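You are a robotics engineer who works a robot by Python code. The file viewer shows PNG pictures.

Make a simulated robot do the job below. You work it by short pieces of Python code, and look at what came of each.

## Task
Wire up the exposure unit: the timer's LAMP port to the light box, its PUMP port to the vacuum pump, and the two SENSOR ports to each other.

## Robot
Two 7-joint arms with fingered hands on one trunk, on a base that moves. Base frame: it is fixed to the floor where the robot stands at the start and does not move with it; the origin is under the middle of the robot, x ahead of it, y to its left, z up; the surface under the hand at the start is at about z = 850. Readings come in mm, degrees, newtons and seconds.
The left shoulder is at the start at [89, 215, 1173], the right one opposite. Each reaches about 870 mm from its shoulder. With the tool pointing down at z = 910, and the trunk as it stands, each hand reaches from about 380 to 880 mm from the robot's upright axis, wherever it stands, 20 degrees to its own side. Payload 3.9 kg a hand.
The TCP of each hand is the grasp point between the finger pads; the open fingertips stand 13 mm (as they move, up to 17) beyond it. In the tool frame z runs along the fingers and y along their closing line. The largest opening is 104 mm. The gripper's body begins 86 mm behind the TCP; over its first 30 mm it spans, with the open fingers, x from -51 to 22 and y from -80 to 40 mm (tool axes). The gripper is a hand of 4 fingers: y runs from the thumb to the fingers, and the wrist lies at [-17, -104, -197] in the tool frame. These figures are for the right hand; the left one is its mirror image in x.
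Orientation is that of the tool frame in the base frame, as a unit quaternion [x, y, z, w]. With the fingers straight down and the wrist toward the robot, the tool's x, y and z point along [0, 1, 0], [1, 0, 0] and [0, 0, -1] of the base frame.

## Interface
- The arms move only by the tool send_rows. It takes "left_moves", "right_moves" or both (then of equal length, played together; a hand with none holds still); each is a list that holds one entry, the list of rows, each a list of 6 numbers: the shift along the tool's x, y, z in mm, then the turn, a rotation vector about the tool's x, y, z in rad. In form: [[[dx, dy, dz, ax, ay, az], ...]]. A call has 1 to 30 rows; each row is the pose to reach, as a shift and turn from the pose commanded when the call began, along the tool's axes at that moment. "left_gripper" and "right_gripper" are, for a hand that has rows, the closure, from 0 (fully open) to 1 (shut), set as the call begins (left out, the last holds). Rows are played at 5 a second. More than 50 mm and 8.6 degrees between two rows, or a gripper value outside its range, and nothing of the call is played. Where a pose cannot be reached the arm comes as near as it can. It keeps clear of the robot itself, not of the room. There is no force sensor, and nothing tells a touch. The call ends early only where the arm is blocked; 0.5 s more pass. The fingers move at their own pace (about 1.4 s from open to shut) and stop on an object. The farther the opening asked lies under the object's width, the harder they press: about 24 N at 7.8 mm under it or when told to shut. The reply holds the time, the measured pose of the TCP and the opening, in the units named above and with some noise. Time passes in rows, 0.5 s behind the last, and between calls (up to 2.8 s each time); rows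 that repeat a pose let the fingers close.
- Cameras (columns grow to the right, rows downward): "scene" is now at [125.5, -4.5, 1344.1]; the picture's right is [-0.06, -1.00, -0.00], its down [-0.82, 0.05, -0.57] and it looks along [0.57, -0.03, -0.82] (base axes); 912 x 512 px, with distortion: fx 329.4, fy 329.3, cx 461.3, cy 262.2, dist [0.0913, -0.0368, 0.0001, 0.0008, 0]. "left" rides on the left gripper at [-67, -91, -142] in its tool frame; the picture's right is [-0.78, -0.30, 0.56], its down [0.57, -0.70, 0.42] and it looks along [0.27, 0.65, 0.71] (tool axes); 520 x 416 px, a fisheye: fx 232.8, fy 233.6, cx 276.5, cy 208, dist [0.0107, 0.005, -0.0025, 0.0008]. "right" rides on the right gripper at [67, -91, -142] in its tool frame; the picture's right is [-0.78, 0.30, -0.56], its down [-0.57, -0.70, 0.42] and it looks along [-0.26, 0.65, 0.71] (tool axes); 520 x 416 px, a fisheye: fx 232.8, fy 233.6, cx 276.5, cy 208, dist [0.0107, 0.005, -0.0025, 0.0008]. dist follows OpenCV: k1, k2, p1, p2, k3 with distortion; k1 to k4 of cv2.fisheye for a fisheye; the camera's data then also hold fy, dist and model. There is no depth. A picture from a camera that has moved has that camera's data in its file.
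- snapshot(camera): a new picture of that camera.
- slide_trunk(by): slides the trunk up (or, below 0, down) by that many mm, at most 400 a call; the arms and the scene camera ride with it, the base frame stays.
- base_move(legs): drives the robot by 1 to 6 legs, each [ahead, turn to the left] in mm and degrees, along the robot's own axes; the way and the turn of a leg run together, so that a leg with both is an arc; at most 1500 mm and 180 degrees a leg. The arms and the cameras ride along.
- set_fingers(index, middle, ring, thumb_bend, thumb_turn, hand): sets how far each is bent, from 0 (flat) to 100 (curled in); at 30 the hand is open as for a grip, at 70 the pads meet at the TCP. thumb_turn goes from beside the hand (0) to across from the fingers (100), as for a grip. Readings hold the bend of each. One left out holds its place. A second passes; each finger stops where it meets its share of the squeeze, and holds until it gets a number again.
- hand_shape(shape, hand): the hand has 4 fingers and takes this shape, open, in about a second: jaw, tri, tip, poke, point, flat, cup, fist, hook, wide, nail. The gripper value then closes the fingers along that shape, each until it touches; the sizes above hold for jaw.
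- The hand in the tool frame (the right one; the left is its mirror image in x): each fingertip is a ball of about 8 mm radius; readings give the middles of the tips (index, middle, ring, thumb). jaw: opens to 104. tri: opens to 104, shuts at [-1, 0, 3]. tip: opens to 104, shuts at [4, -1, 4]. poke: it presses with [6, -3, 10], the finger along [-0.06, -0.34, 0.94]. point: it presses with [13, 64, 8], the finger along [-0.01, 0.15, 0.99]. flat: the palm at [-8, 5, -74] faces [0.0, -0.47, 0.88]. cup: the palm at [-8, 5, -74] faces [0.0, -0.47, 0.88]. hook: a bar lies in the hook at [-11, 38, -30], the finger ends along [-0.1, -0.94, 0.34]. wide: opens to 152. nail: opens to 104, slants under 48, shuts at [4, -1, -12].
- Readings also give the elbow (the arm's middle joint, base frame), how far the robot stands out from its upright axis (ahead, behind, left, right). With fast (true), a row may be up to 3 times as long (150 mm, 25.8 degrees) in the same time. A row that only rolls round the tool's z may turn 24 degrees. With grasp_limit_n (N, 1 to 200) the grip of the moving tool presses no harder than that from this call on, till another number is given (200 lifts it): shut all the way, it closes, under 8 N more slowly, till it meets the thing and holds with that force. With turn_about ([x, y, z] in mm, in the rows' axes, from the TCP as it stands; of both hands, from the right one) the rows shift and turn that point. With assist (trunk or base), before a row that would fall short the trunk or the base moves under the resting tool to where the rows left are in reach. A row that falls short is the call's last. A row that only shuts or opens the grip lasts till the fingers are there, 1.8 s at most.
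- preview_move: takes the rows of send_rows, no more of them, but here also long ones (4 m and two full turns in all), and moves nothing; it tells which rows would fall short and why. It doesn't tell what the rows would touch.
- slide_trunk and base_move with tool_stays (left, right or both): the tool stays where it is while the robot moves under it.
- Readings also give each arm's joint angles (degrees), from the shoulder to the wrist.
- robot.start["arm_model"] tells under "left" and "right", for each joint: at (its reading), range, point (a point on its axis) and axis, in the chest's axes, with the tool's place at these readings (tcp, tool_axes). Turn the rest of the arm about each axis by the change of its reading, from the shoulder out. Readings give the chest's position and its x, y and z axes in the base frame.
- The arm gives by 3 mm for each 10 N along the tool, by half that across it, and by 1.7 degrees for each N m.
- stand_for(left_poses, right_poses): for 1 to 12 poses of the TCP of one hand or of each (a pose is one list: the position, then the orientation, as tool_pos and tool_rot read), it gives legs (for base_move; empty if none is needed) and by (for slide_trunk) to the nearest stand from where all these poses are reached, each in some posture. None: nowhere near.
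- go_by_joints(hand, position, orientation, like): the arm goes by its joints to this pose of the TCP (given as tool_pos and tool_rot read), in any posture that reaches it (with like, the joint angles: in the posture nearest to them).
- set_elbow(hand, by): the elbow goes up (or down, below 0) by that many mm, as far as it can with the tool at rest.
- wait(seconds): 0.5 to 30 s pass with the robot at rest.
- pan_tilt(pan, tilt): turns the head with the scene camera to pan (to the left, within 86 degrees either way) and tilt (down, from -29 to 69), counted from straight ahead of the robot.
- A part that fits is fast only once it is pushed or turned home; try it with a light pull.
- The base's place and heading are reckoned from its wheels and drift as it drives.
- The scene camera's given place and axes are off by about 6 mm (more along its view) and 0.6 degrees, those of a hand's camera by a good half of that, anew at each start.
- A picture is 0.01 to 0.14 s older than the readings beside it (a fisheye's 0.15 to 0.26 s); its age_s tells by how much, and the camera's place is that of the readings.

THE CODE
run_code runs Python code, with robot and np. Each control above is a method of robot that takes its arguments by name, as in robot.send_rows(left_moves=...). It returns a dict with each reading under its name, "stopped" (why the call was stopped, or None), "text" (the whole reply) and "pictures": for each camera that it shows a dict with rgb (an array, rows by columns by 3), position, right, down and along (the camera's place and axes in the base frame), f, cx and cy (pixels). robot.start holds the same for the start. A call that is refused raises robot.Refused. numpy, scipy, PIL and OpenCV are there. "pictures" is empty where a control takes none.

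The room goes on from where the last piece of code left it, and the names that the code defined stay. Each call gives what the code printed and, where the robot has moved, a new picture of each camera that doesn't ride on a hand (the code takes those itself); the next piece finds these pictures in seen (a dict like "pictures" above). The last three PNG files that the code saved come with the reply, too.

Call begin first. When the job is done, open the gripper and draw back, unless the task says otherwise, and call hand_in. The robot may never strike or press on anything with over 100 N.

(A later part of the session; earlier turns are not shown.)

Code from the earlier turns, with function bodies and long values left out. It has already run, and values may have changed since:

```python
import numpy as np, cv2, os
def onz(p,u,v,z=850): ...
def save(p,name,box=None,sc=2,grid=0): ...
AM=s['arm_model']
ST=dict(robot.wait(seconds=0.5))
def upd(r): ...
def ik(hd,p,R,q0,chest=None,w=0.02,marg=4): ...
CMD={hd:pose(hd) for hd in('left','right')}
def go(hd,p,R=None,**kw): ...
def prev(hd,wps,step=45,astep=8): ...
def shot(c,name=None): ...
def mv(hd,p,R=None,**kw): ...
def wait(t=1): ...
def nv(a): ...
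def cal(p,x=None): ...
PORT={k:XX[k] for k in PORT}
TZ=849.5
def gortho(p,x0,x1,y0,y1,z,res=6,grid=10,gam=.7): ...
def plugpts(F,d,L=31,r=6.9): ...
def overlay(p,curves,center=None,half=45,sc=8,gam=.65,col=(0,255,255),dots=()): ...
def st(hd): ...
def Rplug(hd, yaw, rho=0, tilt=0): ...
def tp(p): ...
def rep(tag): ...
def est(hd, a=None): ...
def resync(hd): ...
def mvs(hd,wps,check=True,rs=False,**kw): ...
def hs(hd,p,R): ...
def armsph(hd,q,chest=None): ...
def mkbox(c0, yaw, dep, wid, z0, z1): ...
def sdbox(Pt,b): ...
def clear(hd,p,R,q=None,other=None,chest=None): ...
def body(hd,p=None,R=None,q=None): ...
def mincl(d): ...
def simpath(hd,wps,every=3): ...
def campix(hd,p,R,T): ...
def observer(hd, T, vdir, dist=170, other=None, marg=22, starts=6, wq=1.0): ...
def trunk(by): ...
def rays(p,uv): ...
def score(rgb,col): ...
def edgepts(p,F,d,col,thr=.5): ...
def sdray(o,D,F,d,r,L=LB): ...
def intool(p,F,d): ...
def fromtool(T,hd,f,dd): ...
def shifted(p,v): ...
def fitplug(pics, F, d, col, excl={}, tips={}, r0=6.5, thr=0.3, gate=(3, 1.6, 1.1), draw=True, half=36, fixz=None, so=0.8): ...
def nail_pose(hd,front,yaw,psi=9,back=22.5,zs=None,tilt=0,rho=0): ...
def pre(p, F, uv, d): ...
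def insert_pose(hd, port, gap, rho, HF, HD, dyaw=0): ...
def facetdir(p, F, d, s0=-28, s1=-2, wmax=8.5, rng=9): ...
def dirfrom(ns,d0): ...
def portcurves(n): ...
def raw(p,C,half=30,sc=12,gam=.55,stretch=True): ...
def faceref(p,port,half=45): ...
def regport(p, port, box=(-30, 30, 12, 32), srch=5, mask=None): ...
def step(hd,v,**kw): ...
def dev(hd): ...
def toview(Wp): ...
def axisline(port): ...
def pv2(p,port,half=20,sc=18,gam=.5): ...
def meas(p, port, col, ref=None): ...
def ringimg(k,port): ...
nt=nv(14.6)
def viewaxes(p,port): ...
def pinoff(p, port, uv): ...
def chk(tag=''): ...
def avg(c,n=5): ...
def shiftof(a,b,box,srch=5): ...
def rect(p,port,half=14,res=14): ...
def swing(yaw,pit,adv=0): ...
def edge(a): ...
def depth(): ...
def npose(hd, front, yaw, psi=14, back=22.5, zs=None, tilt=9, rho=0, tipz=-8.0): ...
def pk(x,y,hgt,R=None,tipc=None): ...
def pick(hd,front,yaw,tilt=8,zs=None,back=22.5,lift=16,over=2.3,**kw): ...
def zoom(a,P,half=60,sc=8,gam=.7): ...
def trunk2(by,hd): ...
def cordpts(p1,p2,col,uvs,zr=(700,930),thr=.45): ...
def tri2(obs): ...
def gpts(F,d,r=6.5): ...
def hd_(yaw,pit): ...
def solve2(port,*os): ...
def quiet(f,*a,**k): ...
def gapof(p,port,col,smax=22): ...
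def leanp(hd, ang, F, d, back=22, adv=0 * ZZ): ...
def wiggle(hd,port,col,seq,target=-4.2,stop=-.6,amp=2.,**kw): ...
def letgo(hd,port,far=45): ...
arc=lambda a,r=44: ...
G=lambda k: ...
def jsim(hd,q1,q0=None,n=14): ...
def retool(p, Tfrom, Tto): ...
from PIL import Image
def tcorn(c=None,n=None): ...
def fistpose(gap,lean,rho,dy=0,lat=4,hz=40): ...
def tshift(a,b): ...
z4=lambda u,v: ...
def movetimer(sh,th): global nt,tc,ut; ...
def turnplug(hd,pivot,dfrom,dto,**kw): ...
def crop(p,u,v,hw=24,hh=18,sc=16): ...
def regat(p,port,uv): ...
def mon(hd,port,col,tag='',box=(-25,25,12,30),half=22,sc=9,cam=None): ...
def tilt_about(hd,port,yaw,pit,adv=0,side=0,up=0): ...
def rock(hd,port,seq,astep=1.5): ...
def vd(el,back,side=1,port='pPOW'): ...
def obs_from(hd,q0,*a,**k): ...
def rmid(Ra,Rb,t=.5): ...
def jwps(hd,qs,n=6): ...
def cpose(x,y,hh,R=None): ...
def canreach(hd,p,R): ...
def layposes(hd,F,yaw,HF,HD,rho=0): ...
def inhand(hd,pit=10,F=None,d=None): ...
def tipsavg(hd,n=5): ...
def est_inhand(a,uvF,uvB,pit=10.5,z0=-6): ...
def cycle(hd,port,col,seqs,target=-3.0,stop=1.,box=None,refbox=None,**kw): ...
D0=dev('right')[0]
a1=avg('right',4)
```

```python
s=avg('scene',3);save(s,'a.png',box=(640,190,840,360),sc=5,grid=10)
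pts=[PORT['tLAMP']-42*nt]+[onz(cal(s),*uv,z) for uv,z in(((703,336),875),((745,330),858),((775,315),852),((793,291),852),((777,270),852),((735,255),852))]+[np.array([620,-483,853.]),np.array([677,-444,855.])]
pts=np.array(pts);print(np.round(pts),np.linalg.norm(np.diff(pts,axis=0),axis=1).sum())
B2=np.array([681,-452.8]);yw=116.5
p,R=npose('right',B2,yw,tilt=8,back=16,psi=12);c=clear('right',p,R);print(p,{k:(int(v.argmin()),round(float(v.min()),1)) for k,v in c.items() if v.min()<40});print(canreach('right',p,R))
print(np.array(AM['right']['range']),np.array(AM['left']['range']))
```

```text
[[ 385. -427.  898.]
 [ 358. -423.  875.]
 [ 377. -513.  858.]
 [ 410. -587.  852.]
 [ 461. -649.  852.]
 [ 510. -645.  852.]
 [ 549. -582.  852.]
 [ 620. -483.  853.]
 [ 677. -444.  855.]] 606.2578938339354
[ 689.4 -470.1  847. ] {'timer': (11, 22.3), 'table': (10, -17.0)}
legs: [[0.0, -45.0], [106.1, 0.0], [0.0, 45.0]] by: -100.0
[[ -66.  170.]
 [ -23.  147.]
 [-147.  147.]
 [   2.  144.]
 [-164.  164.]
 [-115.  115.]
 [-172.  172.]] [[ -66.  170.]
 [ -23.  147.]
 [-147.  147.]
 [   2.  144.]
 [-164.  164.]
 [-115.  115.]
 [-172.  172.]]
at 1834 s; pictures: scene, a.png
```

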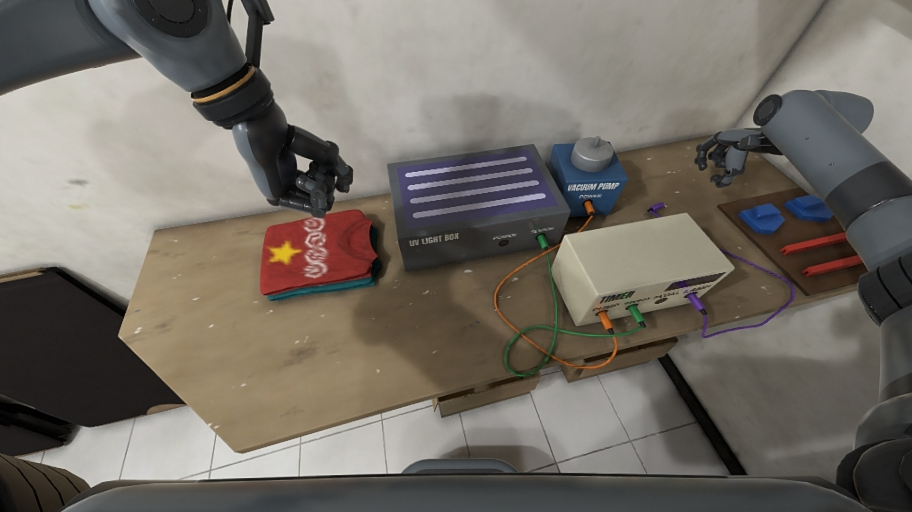

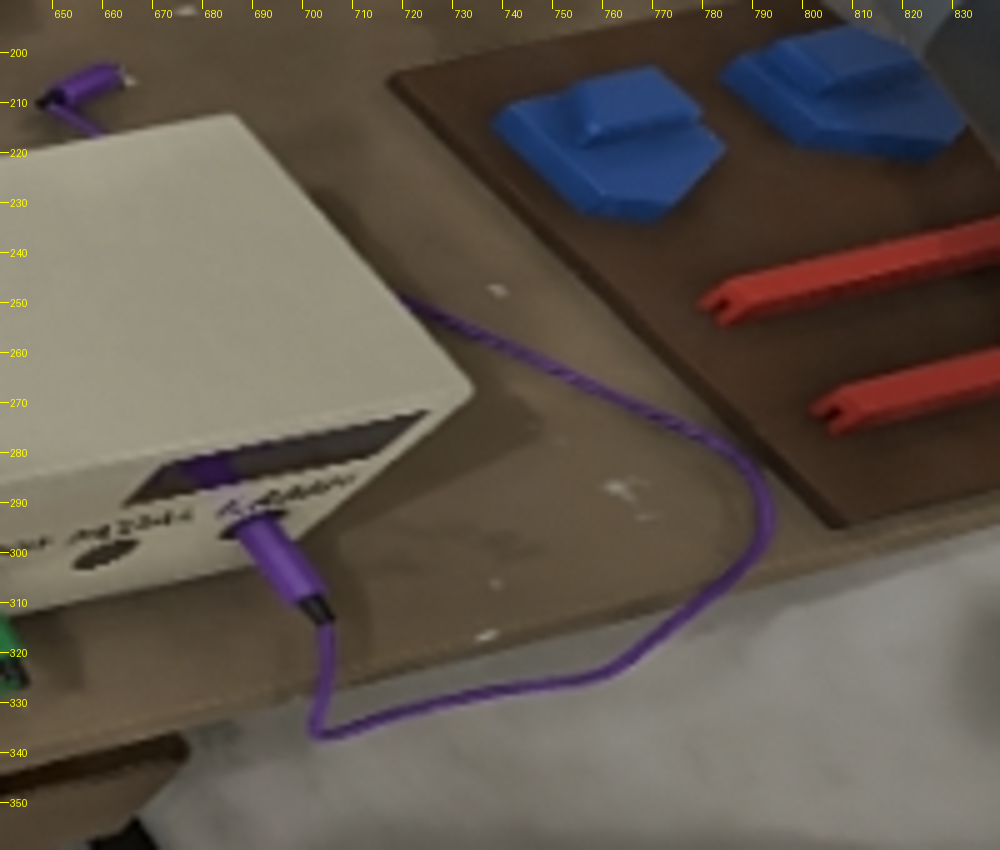

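```python
wps=[(p+[0,0,70],R),(p+[0,0,25],R),(p-[0,0,4],R)]
simpath('right',wps,every=2);r_=prev('right',wps)
if r_['text'].startswith('every row'):
    mvs('right',wps[:2],step=12,astep=4);wait(.6);a=avg('right',4);print(dev('right'))
    d_=nv(yw-180);F2=np.r_[B2,TZ+6]+31*d_
    Image.fromarray(overlay(a,plugpts(F2,d_),center=F2-15*d_,half=45,sc=10)).save('a.png')
```

```text
[ 696. -517.  929.] 0.0 [ 45.  56. -28.  51.  73. -56. -13.] el [ 268. -427. 1148.] ('table', 10, 65)
[ 689. -470.  917.] 0.0 [ 45.  53. -25.  51.  80. -61. -23.] el [ 274. -418. 1141.] ('table', 10, 53)
[ 689. -470.  872.] 0.0 [ 45.  47. -21.  42.  76. -59. -30.] el [ 287. -396. 1126.] ('table', 10, 8)
[ 689. -470.  843.] 0.0 [ 49.  44. -24.  31.  80. -56. -36.] el [ 303. -379. 1131.] ('table', 10, -21)
worst ('table', 10, -21)
every row is in reach
right fingertips at the last pose, as now bent (base frame): [[706.0, -459.0, 855.0], [692.0, -488.0, 885.0], [693.0, -508.0, 892.0], [669.0, -477.0, 856.0]]
right at [ 688.8 -469.8  871.4] err [-0.6  0.3 -0.6] 0.22 w 25.1 q [ 47.3  51.5 -34.2  42.6  87.9 -54.8 -28.4] el [283.5, -407.8, 1140.2]
(array([-1. ,  0. , -0.9]), array([ 0. ,  0.3, -0.1]))
at 1837 s; pictures: scene, a.png
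```

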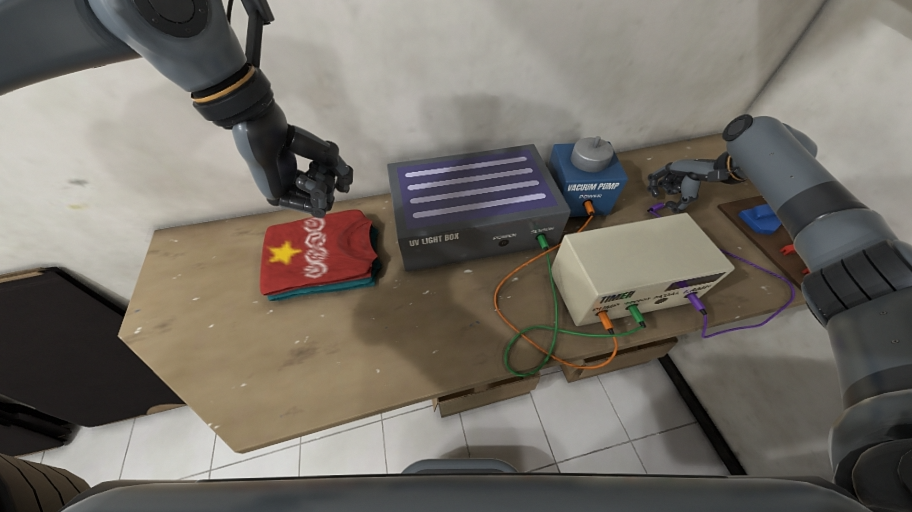

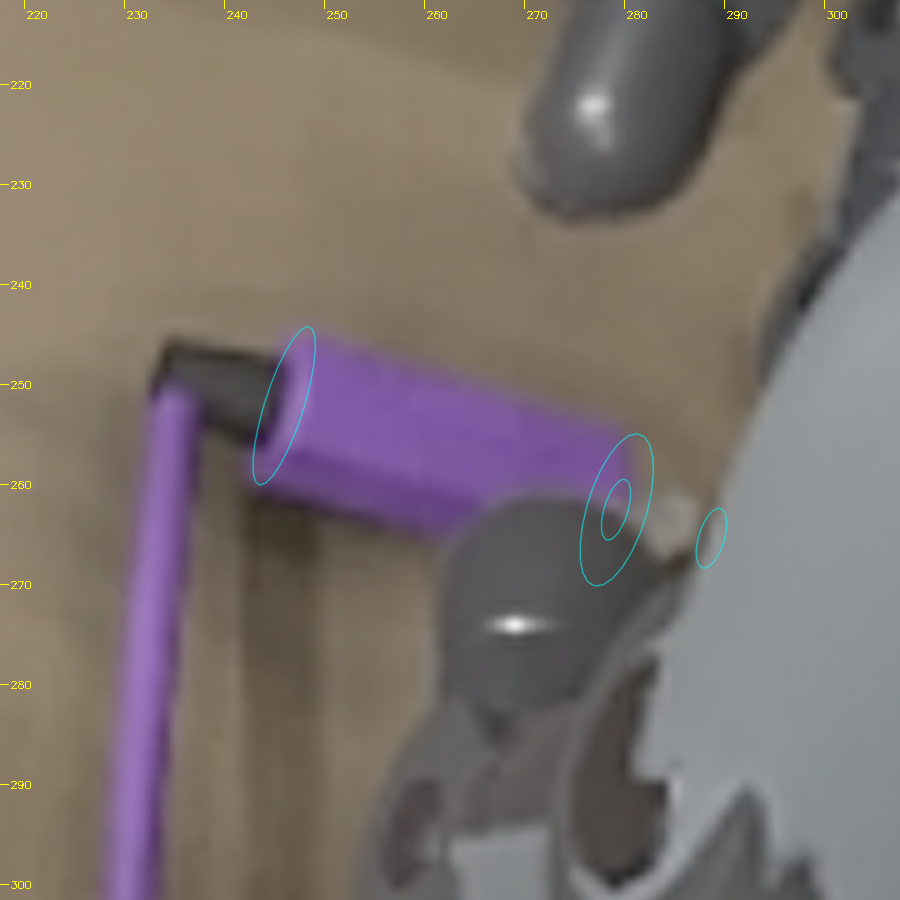

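```python
pick('right',B2,yw,tilt=8,back=14.5,psi=12,lift=20)
go('right',CMD['right'][0],hold=3,grip=1.0,grasp_limit_n=12,verbose=False);wait(1);st('right')
a=avg('right',4);save(a,'a.png',(190,170,350,330),6,grid=10)
```

```text
hover err [ 2.4 -1.6 -1. ]
down [ 687.9 -469.4  846. ] [ 1.9 -1.9  0.7]
right [ 688.1 -469.3  846. ] w 7.2 [[7.7, 8.3, -12.2], [-11.1, -2.3, -54.7], [-29.6, -5.9, -63.5], [0.1, -16.0, -12.9]] [75.0, 99.0, 100.0, 50.0, 100.0]
right [ 687.6 -468.1  864.7] w 7.2 [[7.7, 8.3, -12.2], [-11.1, -2.3, -54.7], [-29.6, -5.9, -63.5], [0.1, -16.0, -12.9]] [75.0, 99.0, 100.0, 50.0, 100.0]
right [ 688.  -467.6  864.4] w 5.2 [[8.1, 8.5, -11.4], [-10.9, -1.6, -57.4], [-29.7, -3.9, -63.9], [0.1, -15.0, -12.4]] [75.0, 100.0, 100.0, 50.0, 100.0]
at 1848 s; pictures: scene, a.png
```

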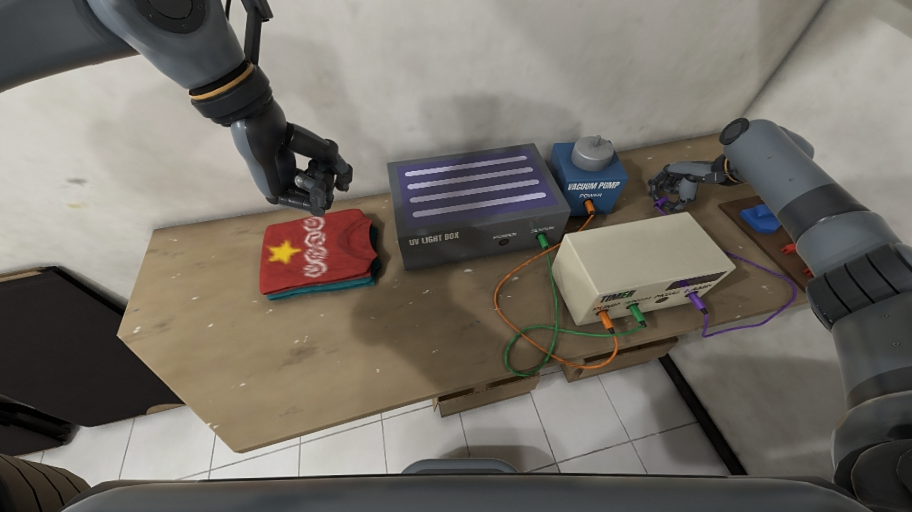

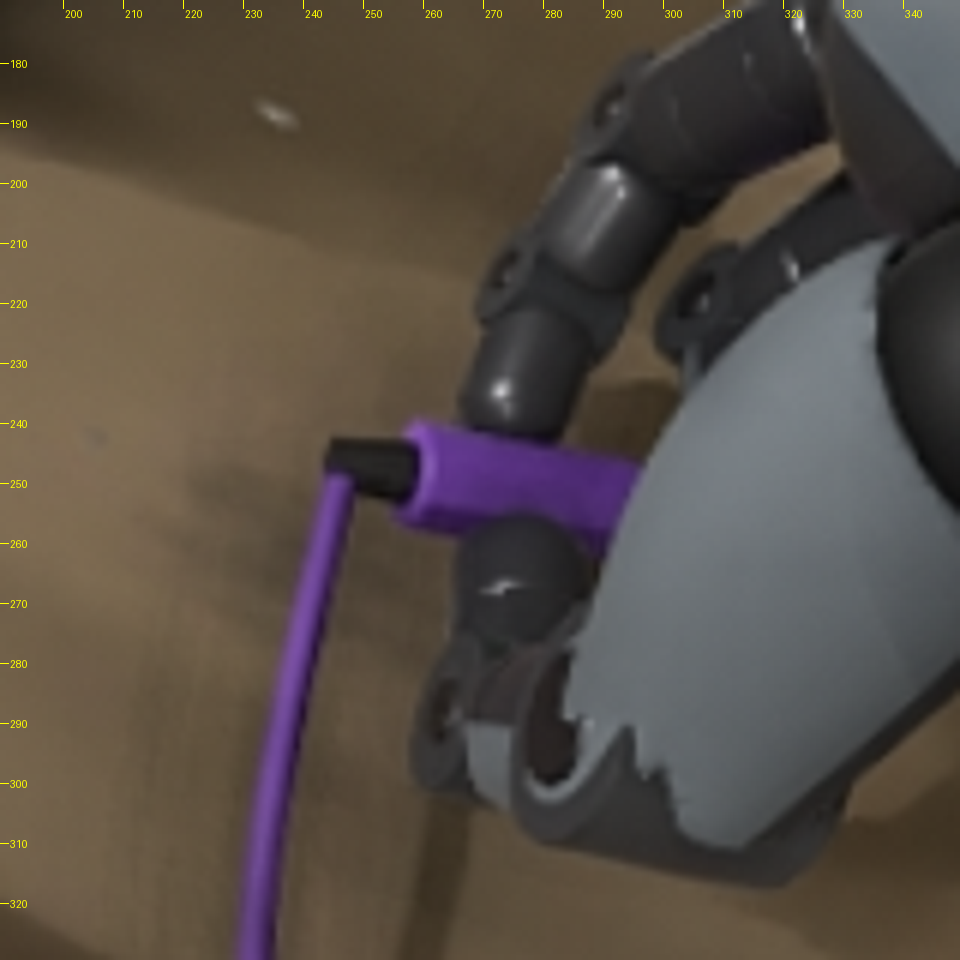

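```python
aR=a
mv('left',[400,340,1130],step=30)
B1=PORT['tLAMP']-42*nt
Rp=CMD['right'][1]
Rh=lambda yaw,rho:Rplug('right',yaw,rho,0)
arc=[([670,-470,1020],Rp),([560,-440,1180],Rh(100,-20)),([460,-400,1310],Rh(100,-45)),([420,-330,1365],Rh(105,-50)),([400,-200,1320],Rh(115,-45)),([390,-70,1210],Rh(130,-30)),([385,10,1080],Rh(145,-15)),([390,30,960],Rh(155,0))]
print([round(np.linalg.norm(np.array(w[0])-B1)) for w in arc])
simpath('right',arc,every=3)
```

```text
left at [ 400.3  341.2 1130.5] err [0.3 1.2 0.5] 0.35 w 0.0 q [ 83.4 121.2 -87.1 109.7 -56.5  85.2 -86.5] el [49.8, 492.1, 1336.9]
[313, 332, 419, 478, 479, 474, 474, 462]
[ 684. -468.  891.] 0.0 [ 42.  52. -24.  51.  79. -59. -24.] el [ 269. -417. 1126.] ('table', 10, 27)
[ 676. -469.  968.] 0.0 [ 43.  63. -29.  63.  85. -62. -15.] el [ 249. -450. 1162.] ('timer', 8, 86)
[ 654. -466. 1043.] 0.0 [ 39.  74. -26.  78.  89. -62.  -7.] el [ 211. -480. 1194.] ('shelf', 0, 69)
[ 607. -453. 1111.] 0.0 [ 14.  83.  -1. 101.  86. -56.   4.] el [ 133. -507. 1205.] ('shelf', 0, 23)
[ 560. -440. 1180.] 0.0 [ -6.  78.  27. 116.  77. -58.  12.] el [  81. -509. 1180.] ('shelf', 0, 15)
[ 510. -420. 1245.] 0.0 [-12.  66.  44. 130.  74. -60.  13.] el [  51. -496. 1131.] ('shelf', 0, 41)
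[ 460. -400. 1310.] 0.0 [-14.  58.  56. 140.  75. -59.  15.] el [  32. -481. 1102.] ('shelf', 0, 73)
[ 430. -348. 1351.] 16.0 [-62.  72.  93. 140. 102. -30.  16.] el [ -75. -481. 1253.] ('fan', 15, 115)
[ 412. -278. 1347.] 38.7 [-62.  77.  99. 140. 115. -34.  11.] el [ -56. -488. 1269.] ('fan', 15, 103)
[ 400. -200. 1320.] 61.9 [-62.  87. 101. 140. 121. -37.  12.] el [ -16. -498. 1296.] ('fan', 15, 84)
[ 395. -135. 1265.] 72.3 [-62.  99.  96. 140. 119. -37.  13.] el [  42. -498. 1325.] ('fan', 15, 74)
[ 390.  -70. 1210.] 71.9 [-58. 116.  86. 140. 110. -34.  23.] el [ 114. -479. 1358.] ('shelf', 15, 79)
[ 388.  -30. 1145.] 61.3 [-62. 128.  79. 140.  95. -27.  31.] el [ 171. -451. 1372.] ('shelf', 15, 93)
[ 385.   10. 1080.] 4.1 [-40. 143.  37. 140.  -9.  -9. 125.] el [ 193. -399. 1421.] ('shelf', 15, 137)
[ 388.   22. 1008.] 29.9 [-62. 143.  49. 140.  22. -13.  81.] el [ 227. -411. 1374.] ('cords', 9, 101)
[390.  30. 960.] 67.9 [-62. 143.  45. 140.  26. -10.  72.] el [ 226. -412. 1373.] ('cords', 9, 69)
worst ('shelf', 0, 12)
at 1850 s; pictures: scene
```

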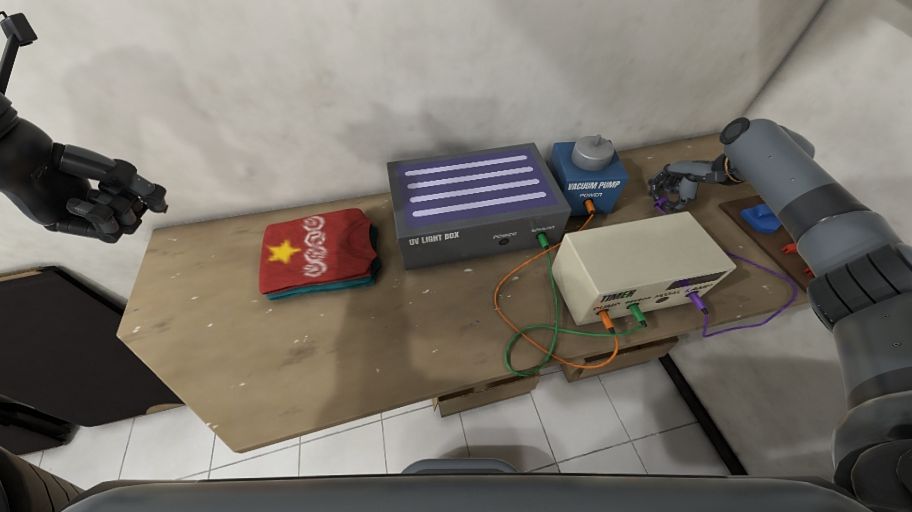

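```python
arc=[([675,-460,1020],Rp),([620,-410,1150],Rh(100,-10)),([560,-350,1290],Rh(105,-20)),([520,-280,1330],Rh(112,-22)),([490,-170,1280],Rh(122,-15)),([460,-60,1180],Rh(135,-5)),([430,10,1060],Rh(145,0)),([410,30,960],Rh(150,0)),([440,40,860],Rh(150,0))]
print([round(np.linalg.norm(np.array(w[0])-B1)) for w in arc])
simpath('right',arc,every=3);prev('right',arc)
```

```text
[316, 345, 436, 476, 472, 469, 469, 462, 472]
[ 685. -466.  891.] 0.0 [ 43.  53. -26.  51.  81. -58. -23.] el [ 269. -419. 1129.] ('table', 10, 27)
[ 679. -462.  968.] 0.0 [ 44.  62. -29.  63.  85. -62. -14.] el [ 251. -448. 1162.] ('timer', 8, 85)
[ 664. -450. 1046.] 0.0 [ 43.  74. -30.  78.  89. -62.  -4.] el [ 220. -476. 1201.] ('shelf', 0, 64)
[ 631. -420. 1124.] 0.0 [ 32.  87. -20. 100.  84. -56.  12.] el [ 163. -501. 1237.] ('shelf', 0, 23)
[ 600. -390. 1197.] 0.0 [ 20.  92.  -2. 111.  84. -57.  19.] el [ 132. -508. 1255.] ('shelf', 0, 39)
[ 570. -360. 1267.] 0.0 [ 11.  95.  16. 116.  90. -59.  20.] el [ 112. -509. 1271.] ('shelf', 0, 69)
[ 533. -303. 1317.] 0.0 [  6.  98.  29. 121.  96. -59.  23.] el [ 101. -507. 1290.] ('fan', 15, 73)
[ 508. -236. 1310.] 0.0 [  0. 105.  35. 127. 103. -55.  25.] el [  94. -497. 1325.] ('shelf', 15, 72)
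[ 490. -170. 1280.] 0.0 [-12. 115.  45. 130. 109. -47.  27.] el [  99. -477. 1368.] ('shelf', 15, 84)
[ 475. -115. 1230.] 0.0 [-23. 124.  52. 133. 110. -41.  28.] el [ 121. -454. 1398.] ('shelf', 15, 102)
[ 460.  -60. 1180.] 0.0 [-34. 134.  60. 133. 108. -35.  30.] el [ 159. -422. 1421.] ('shelf', 15, 124)
[ 442.  -18. 1108.] 0.0 [-47. 143.  62. 135.  92. -29.  40.] el [ 204. -395. 1416.] ('shelf', 15, 138)
[ 425.   15. 1035.] 31.0 [-62. 143.  62. 139.  63. -23.  53.] el [ 227. -407. 1379.] ('light', 5, 97)
[410.  30. 960.] 73.1 [-62. 143.  48. 140.  32. -14.  71.] el [ 227. -411. 1373.] ('light', 5, 58)
[432.  38. 885.] 132.2 [-62. 143.  40. 136.  14.  -9.  84.] el [ 226. -414. 1370.] ('table', 10, 22)
[440.  40. 860.] 153.3 [-62. 143.  38. 136.  10.  -9.  87.] el [ 226. -415. 1370.] ('table', 10, -4)
worst ('table', 10, -4)
every row is in reach
right fingertips at the last pose, as now bent (base frame): [[437.0, 49.0, 871.0], [448.0, 31.0, 917.0], [463.0, 19.0, 924.0], [432.0, 26.0, 873.0]]
at 1850 s; pictures: scene
```

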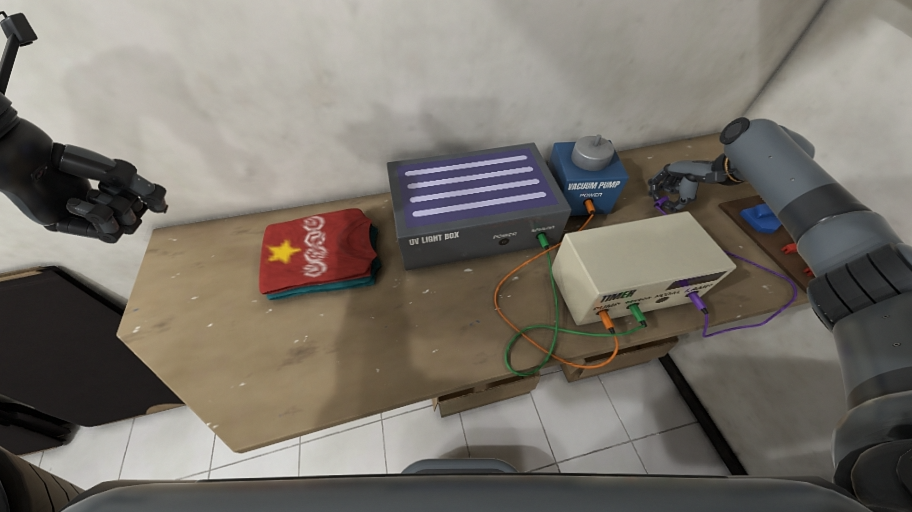

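```python
mvs('right',[([675,-455,1020],Rp),([625,-390,1140],Rh(100,-10))],step=20,astep=4);wait(.5);st('right');s0=shot('scene')
mvs('right',[([560,-350,1270],Rh(103,-20))],step=20,astep=4);wait(.5);st('right')
s=shot('scene');save(s,'a.png',box=(440,0,912,400),sc=2.4);save(s0,'c.png',box=(440,0,912,400),sc=2);a=shot('right');save(a,'b.png')
```

```text
right at [ 625.1 -391.6 1141.2] err [ 0.1 -1.6  1.2] 0.37 w 5.2 q [ 35.   93.1 -26.  107.5  82.4 -50.4  21. ] el [149.0, -502.2, 1267.5]
right [ 625.1 -391.6 1141.2] w 5.2 [[8.1, 8.5, -11.4], [-10.9, -1.6, -57.4], [-29.7, -3.9, -63.9], [0.1, -15.0, -12.4]] [75.0, 100.0, 100.0, 50.0, 100.0]
right at [ 560.6 -351.2 1270.9] err [ 0.6 -1.2  0.9] 0.32 w 5.2 q [ 34.4 126.3 -20.7 120.5 112.3 -32.4  17.9] el [55.3, -458.6, 1401.1]
right [ 561.  -350.7 1270.3] w 5.2 [[8.1, 8.5, -11.4], [-10.9, -1.6, -57.4], [-29.7, -3.9, -63.9], [0.1, -15.0, -12.4]] [75.0, 100.0, 100.0, 50.0, 100.0]
at 1857 s; pictures: scene, a.png, c.png, b.png
```

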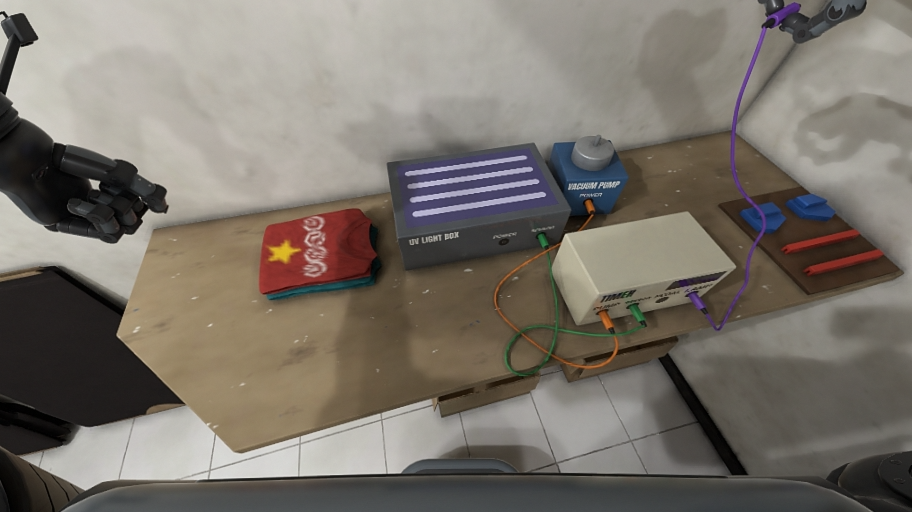

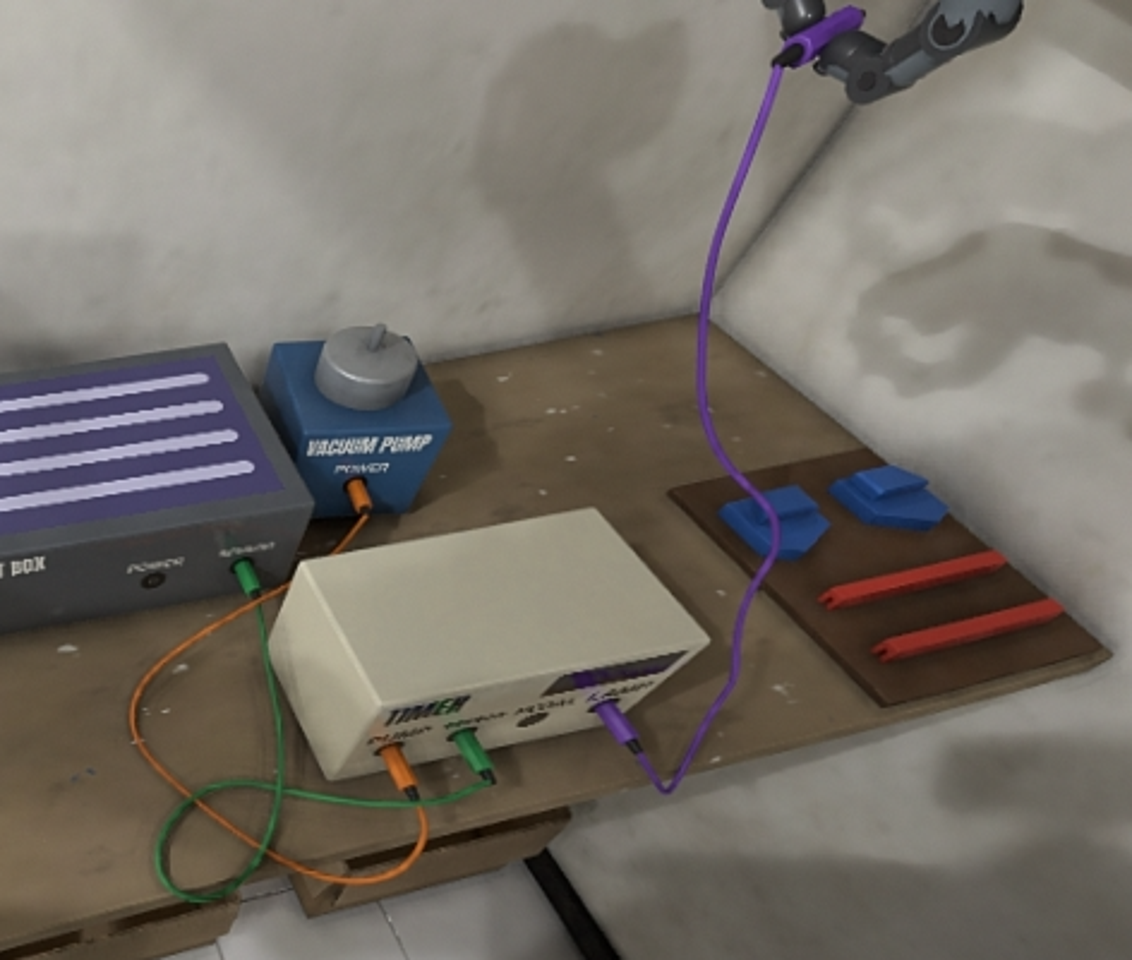

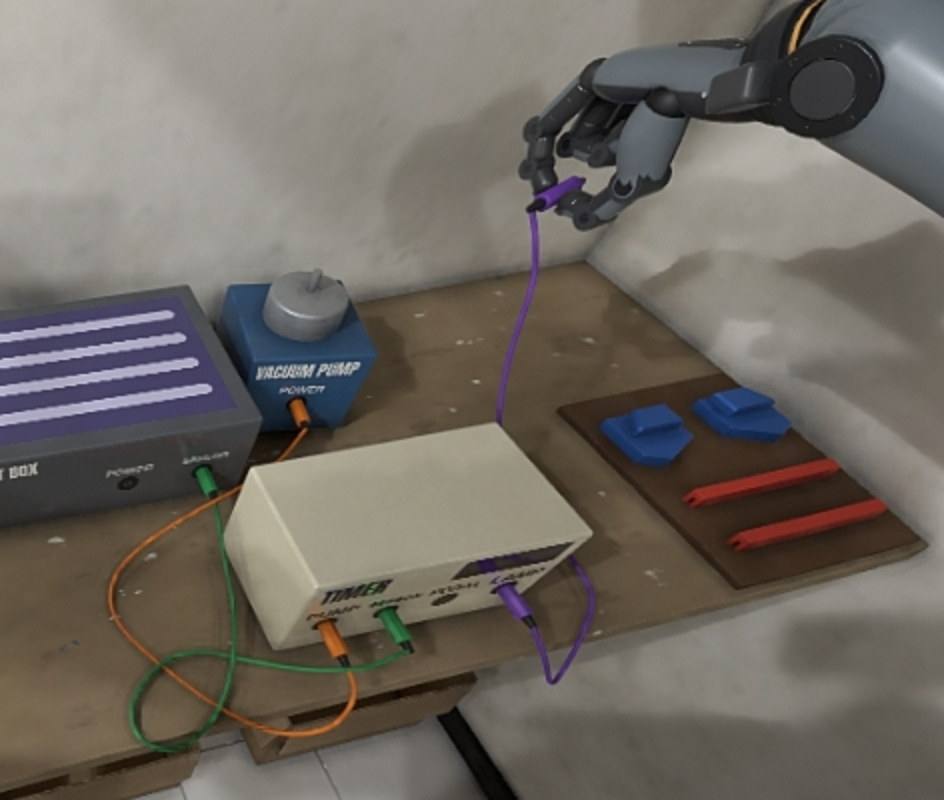

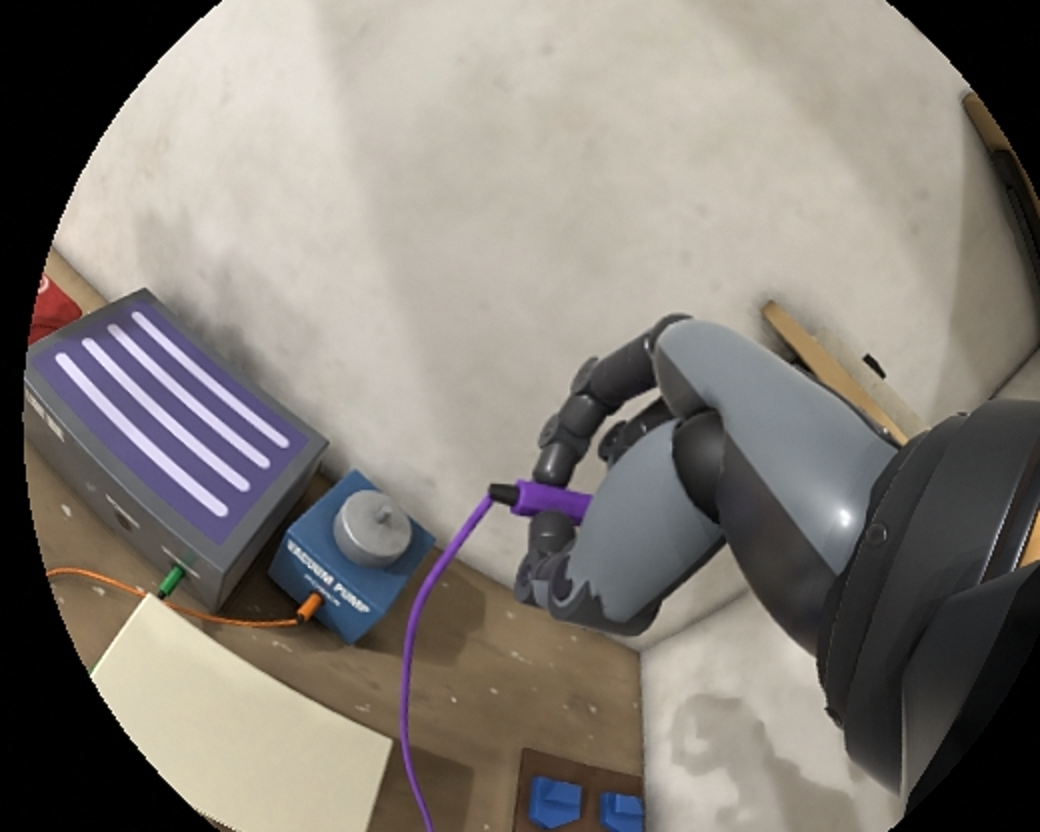

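```python
upd(robot.set_elbow(hand='right',by=-130));resync('right');print(ST['right_joint angles'],ST['right_elbow'])
wps=[([500,-350,1340],Rh(105,-15)),([450,-330,1375],Rh(108,-10))]
w_=simpath('right',wps)
if w_[2]>25:
    mvs('right',wps,step=15,astep=4);wait(.5);st('right')
    s=shot('scene');save(s,'a.png',box=(440,0,912,400),sc=2.4);a=shot('right');save(a,'b.png')
```

```text
[146.9, 117.8, -127.2, 122.9, 89.2, -48.7, 22.9] [77.7, -498.8, 1315.5]
[ 546. -350. 1287.] 0.0 [ 84. 118. -61. 123. 103. -47.  20.] el [  63. -488. 1346.] ('shelf', 15, 84)
[ 500. -350. 1340.] 0.0 [ 96. 119. -61. 121. 111. -62.  17.] el [  54. -489. 1344.] ('shelf', 15, 86)
[ 450. -330. 1375.] 0.0 [ 98. 118. -53. 119. 119. -76.  17.] el [  55. -488. 1347.] ('shelf', 15, 87)
worst ('shelf', 15, 84)
right at [ 449.1 -329.6 1376.1] err [-0.9  0.4  1.1] 0.21 w 5.1 q [ 150.5  117.5 -102.9  120.3  110.3  -80.6   19.3] el [73.6, -496.2, 1327.9]
right [ 449.2 -329.8 1376. ] w 5.5 [[8.3, 6.6, -12.0], [-10.9, -1.6, -57.4], [-29.7, -3.9, -63.9], [0.1, -15.0, -12.4]] [75.0, 100.0, 100.0, 50.0, 100.0]
at 1865 s; pictures: scene, a.png, b.png
```

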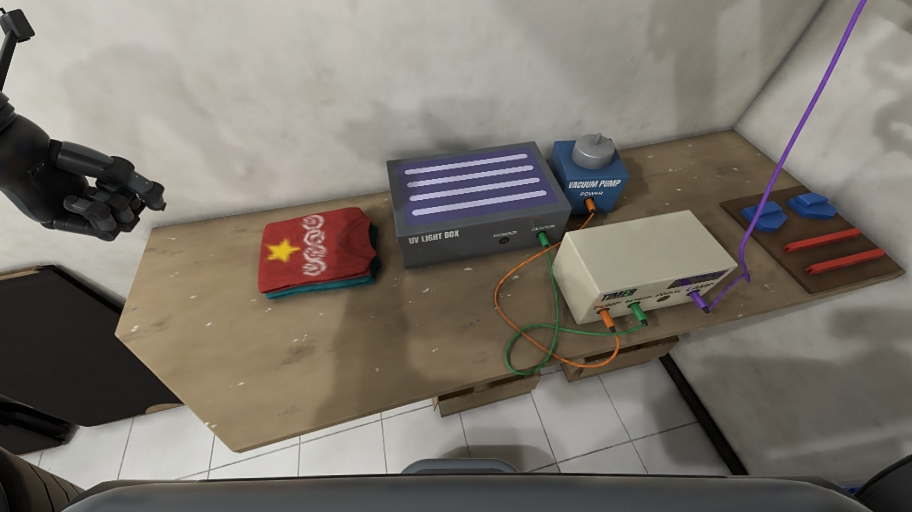

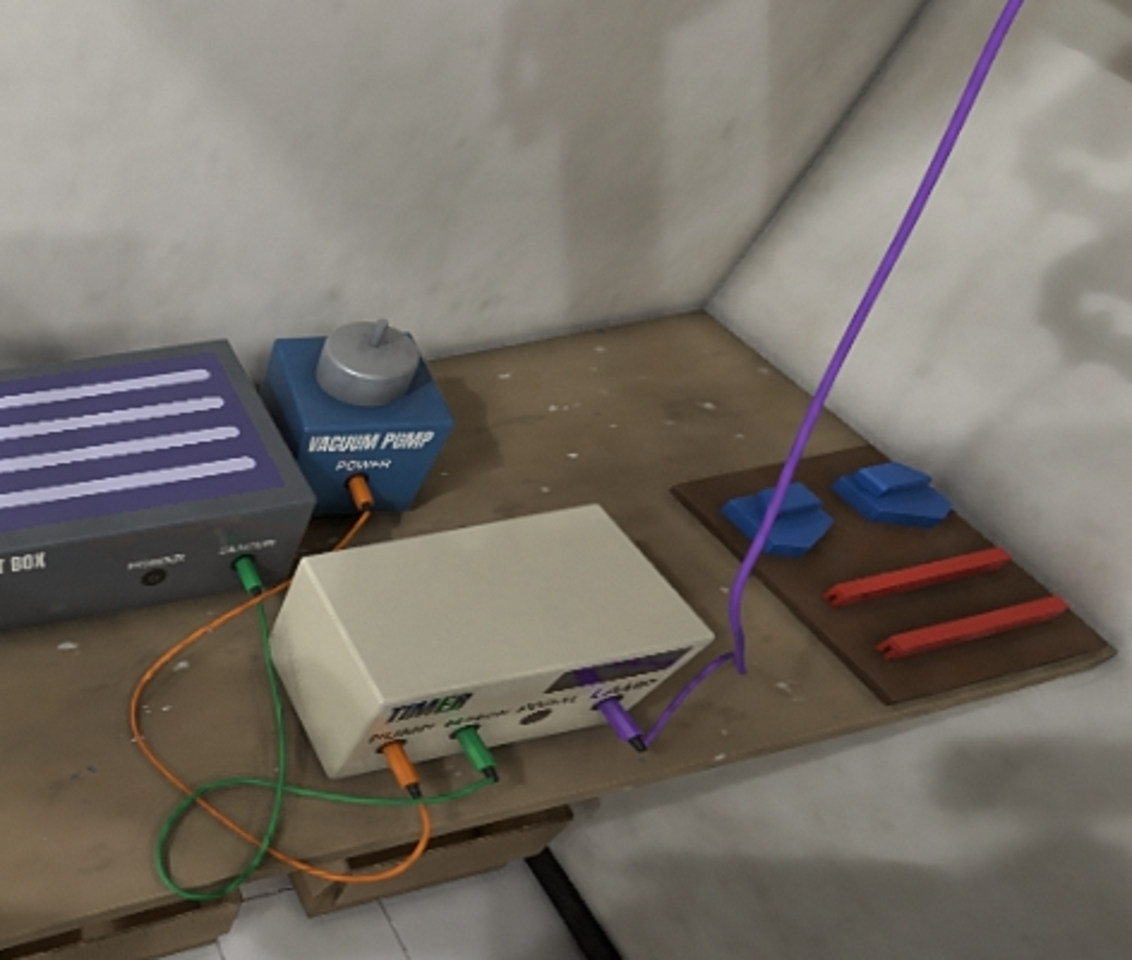

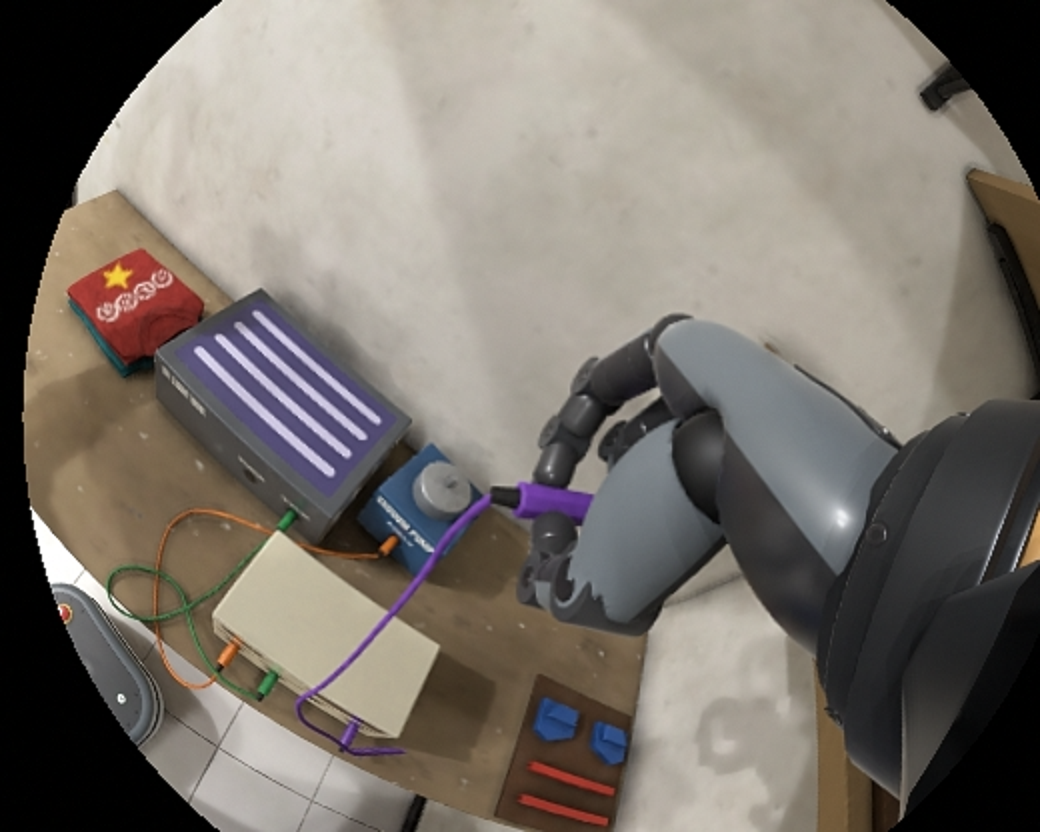

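```python
wps=[([445,-200,1340],Rh(118,-10)),([435,-80,1240],Rh(128,-5)),([420,0,1120],Rh(135,0))]
w_=simpath('right',wps)
if w_[2]>25:
    mvs('right',wps,step=15,astep=4);wait(.5);st('right')
    a=shot('right');save(a,'b.png')
```

```text
[ 449. -304. 1368.] 0.0 [ 96. 118. -50. 122. 119. -74.  18.] el [  58. -487. 1349.] ('shelf', 15, 86)
[ 446. -226. 1347.] 0.0 [ 61. 114. -13. 127. 121. -68.  24.] el [  76. -483. 1360.] ('shelf', 15, 85)
[ 442. -160. 1307.] 0.0 [ 60.  96. -11. 135. 108. -74.  35.] el [ 155. -492. 1315.] ('shelf', 15, 67)
[ 437. -100. 1257.] 0.0 [ 65.  83. -21. 140.  96. -77.  42.] el [ 217. -476. 1286.] ('shelf', 15, 80)
[ 429.  -48. 1192.] 5.6 [  50.   35.  -17.  140.   64. -111.   38.] el [ 317. -343. 1106.] ('timer', 15, 96)
[ 420.    0. 1120.] 0.0 [  41.   23.  -30.  140.   46. -111.   32.] el [ 293. -297. 1044.] ('timer', 15, 61)
worst ('timer', 15, 61)
right at [ 420.3    0.7 1119.3] err [ 0.3  0.7 -0.7] 0.21 w 5.7 q [ 57.9  54.6 -42.5 143.   65.  -83.8  47.6] el [304.8, -404.5, 1181.1]
right [ 420.2    0.5 1119.5] w 5.7 [[8.3, 6.6, -12.0], [-10.9, -1.6, -57.4], [-29.7, -3.9, -63.9], [0.1, -15.0, -12.4]] [75.0, 100.0, 100.0, 50.0, 100.0]
at 1874 s; pictures: scene, b.png
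```

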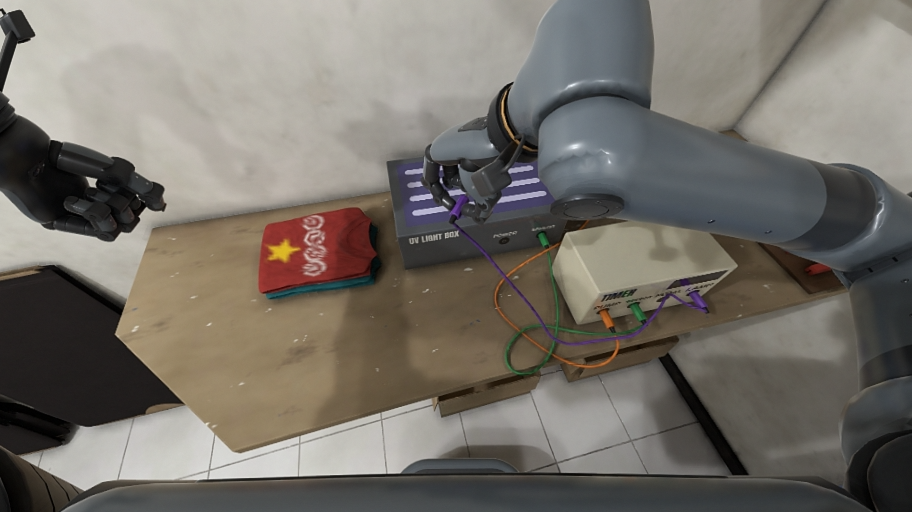

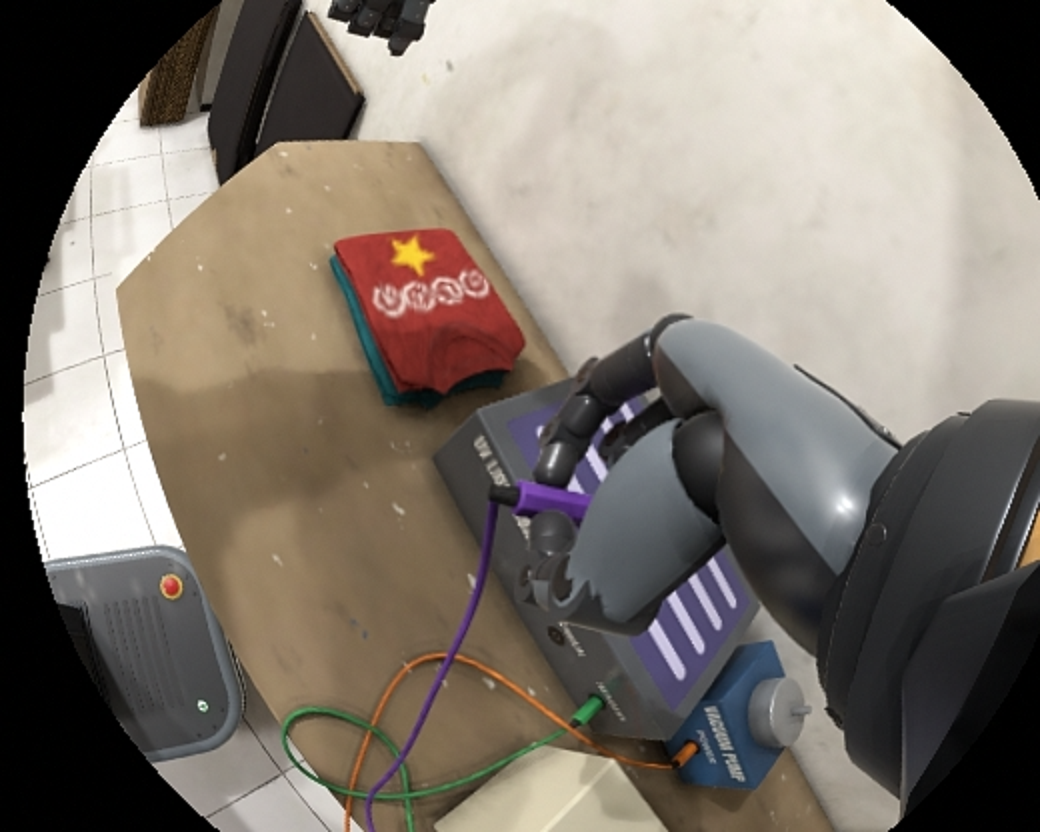

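```python
a=avg('right',4);Image.fromarray(crop(a,270,250,32,24,14)).save('a.png')
HFr,HDr=est_inhand(a,(259.5,248.7),(290,253.6),pit=8,z0=-5)
for F_,yp in(((470,10),0),((470,10),10),((460,30),5),((450,50),5),((440,20),-10)):
    p,R=npose('left',F_,yp,tilt=11,back=23,psi=11);c=clear('left',p,R);c.pop('table');q,e=ik('left',p,R,np.array([60,40,-60,100,-60,50,-30.]))
    print(F_,yp,'left',mincl(c),np.round(q),round(e,1),canreach('left',p,R))
    rear=np.r_[np.array(F_)-31*nv(yp)[:2],TZ+6.5]
    p,R=layposes('right',rear,yp+180,HFr,HDr);c=clear('right',p,R);c.pop('table');q,e=ik('right',p,R,np.array(ST['right_joint angles']))
    print('    right',np.round(p),mincl(c),np.round(q),round(e,1),canreach('right',p,R))
```

```text
len 25.8
in tool F [15.23 -6.94 -6.23] yaw to thumb 21.4 pitch down 7.5
(470, 10) 0 left ('cords', 7, 7) [  95.   14. -113.   78.  -85.   87.    5.] 0.0 legs: [] by: 0.0
    right [455.  11. 848.] ('light', 3, 5) [ 42.  46. -65. 114.  61. -52.   4.] 0.0 legs: [] by: 0.0
(470, 10) 10 left ('cords', 7, 6) [  94.   13. -112.   73.  -80.   89.    9.] 0.0 legs: [] by: 0.0
    right [455.   8. 848.] ('light', 3, 7) [ 43.  45. -63. 111.  71. -55. -11.] 0.0 legs: [] by: 0.0
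(460, 30) 5 left ('cords', 7, 24) [  95.   17. -113.   81.  -84.   87.    9.] 0.0 legs: [] by: 0.0
    right [445.  30. 848.] ('light', 3, 12) [ 43.  43. -66. 113.  63. -54.  -0.] 0.0 legs: [] by: 0.0
(450, 50) 5 left ('cords', 1, 38) [  94.   21. -112.   86.  -87.   87.   11.] 0.0 legs: [] by: 0.0
    right [435.  50. 848.] ('light', 3, 17) [ 45.  41. -69. 113.  60. -53.   4.] 0.0 legs: [] by: 0.0
(440, 20) -10 left ('cords', 7, 21) [  97.   17. -113.   90.  -92.   85.    5.] 0.0 legs: [] by: 100.0
    right [425.  24. 848.] ('cords', 2, 23) [ 37.  46. -67. 121.  44. -54.  23.] 0.0 legs: [] by: 0.0
at 1874 s; pictures: scene, a.png
```

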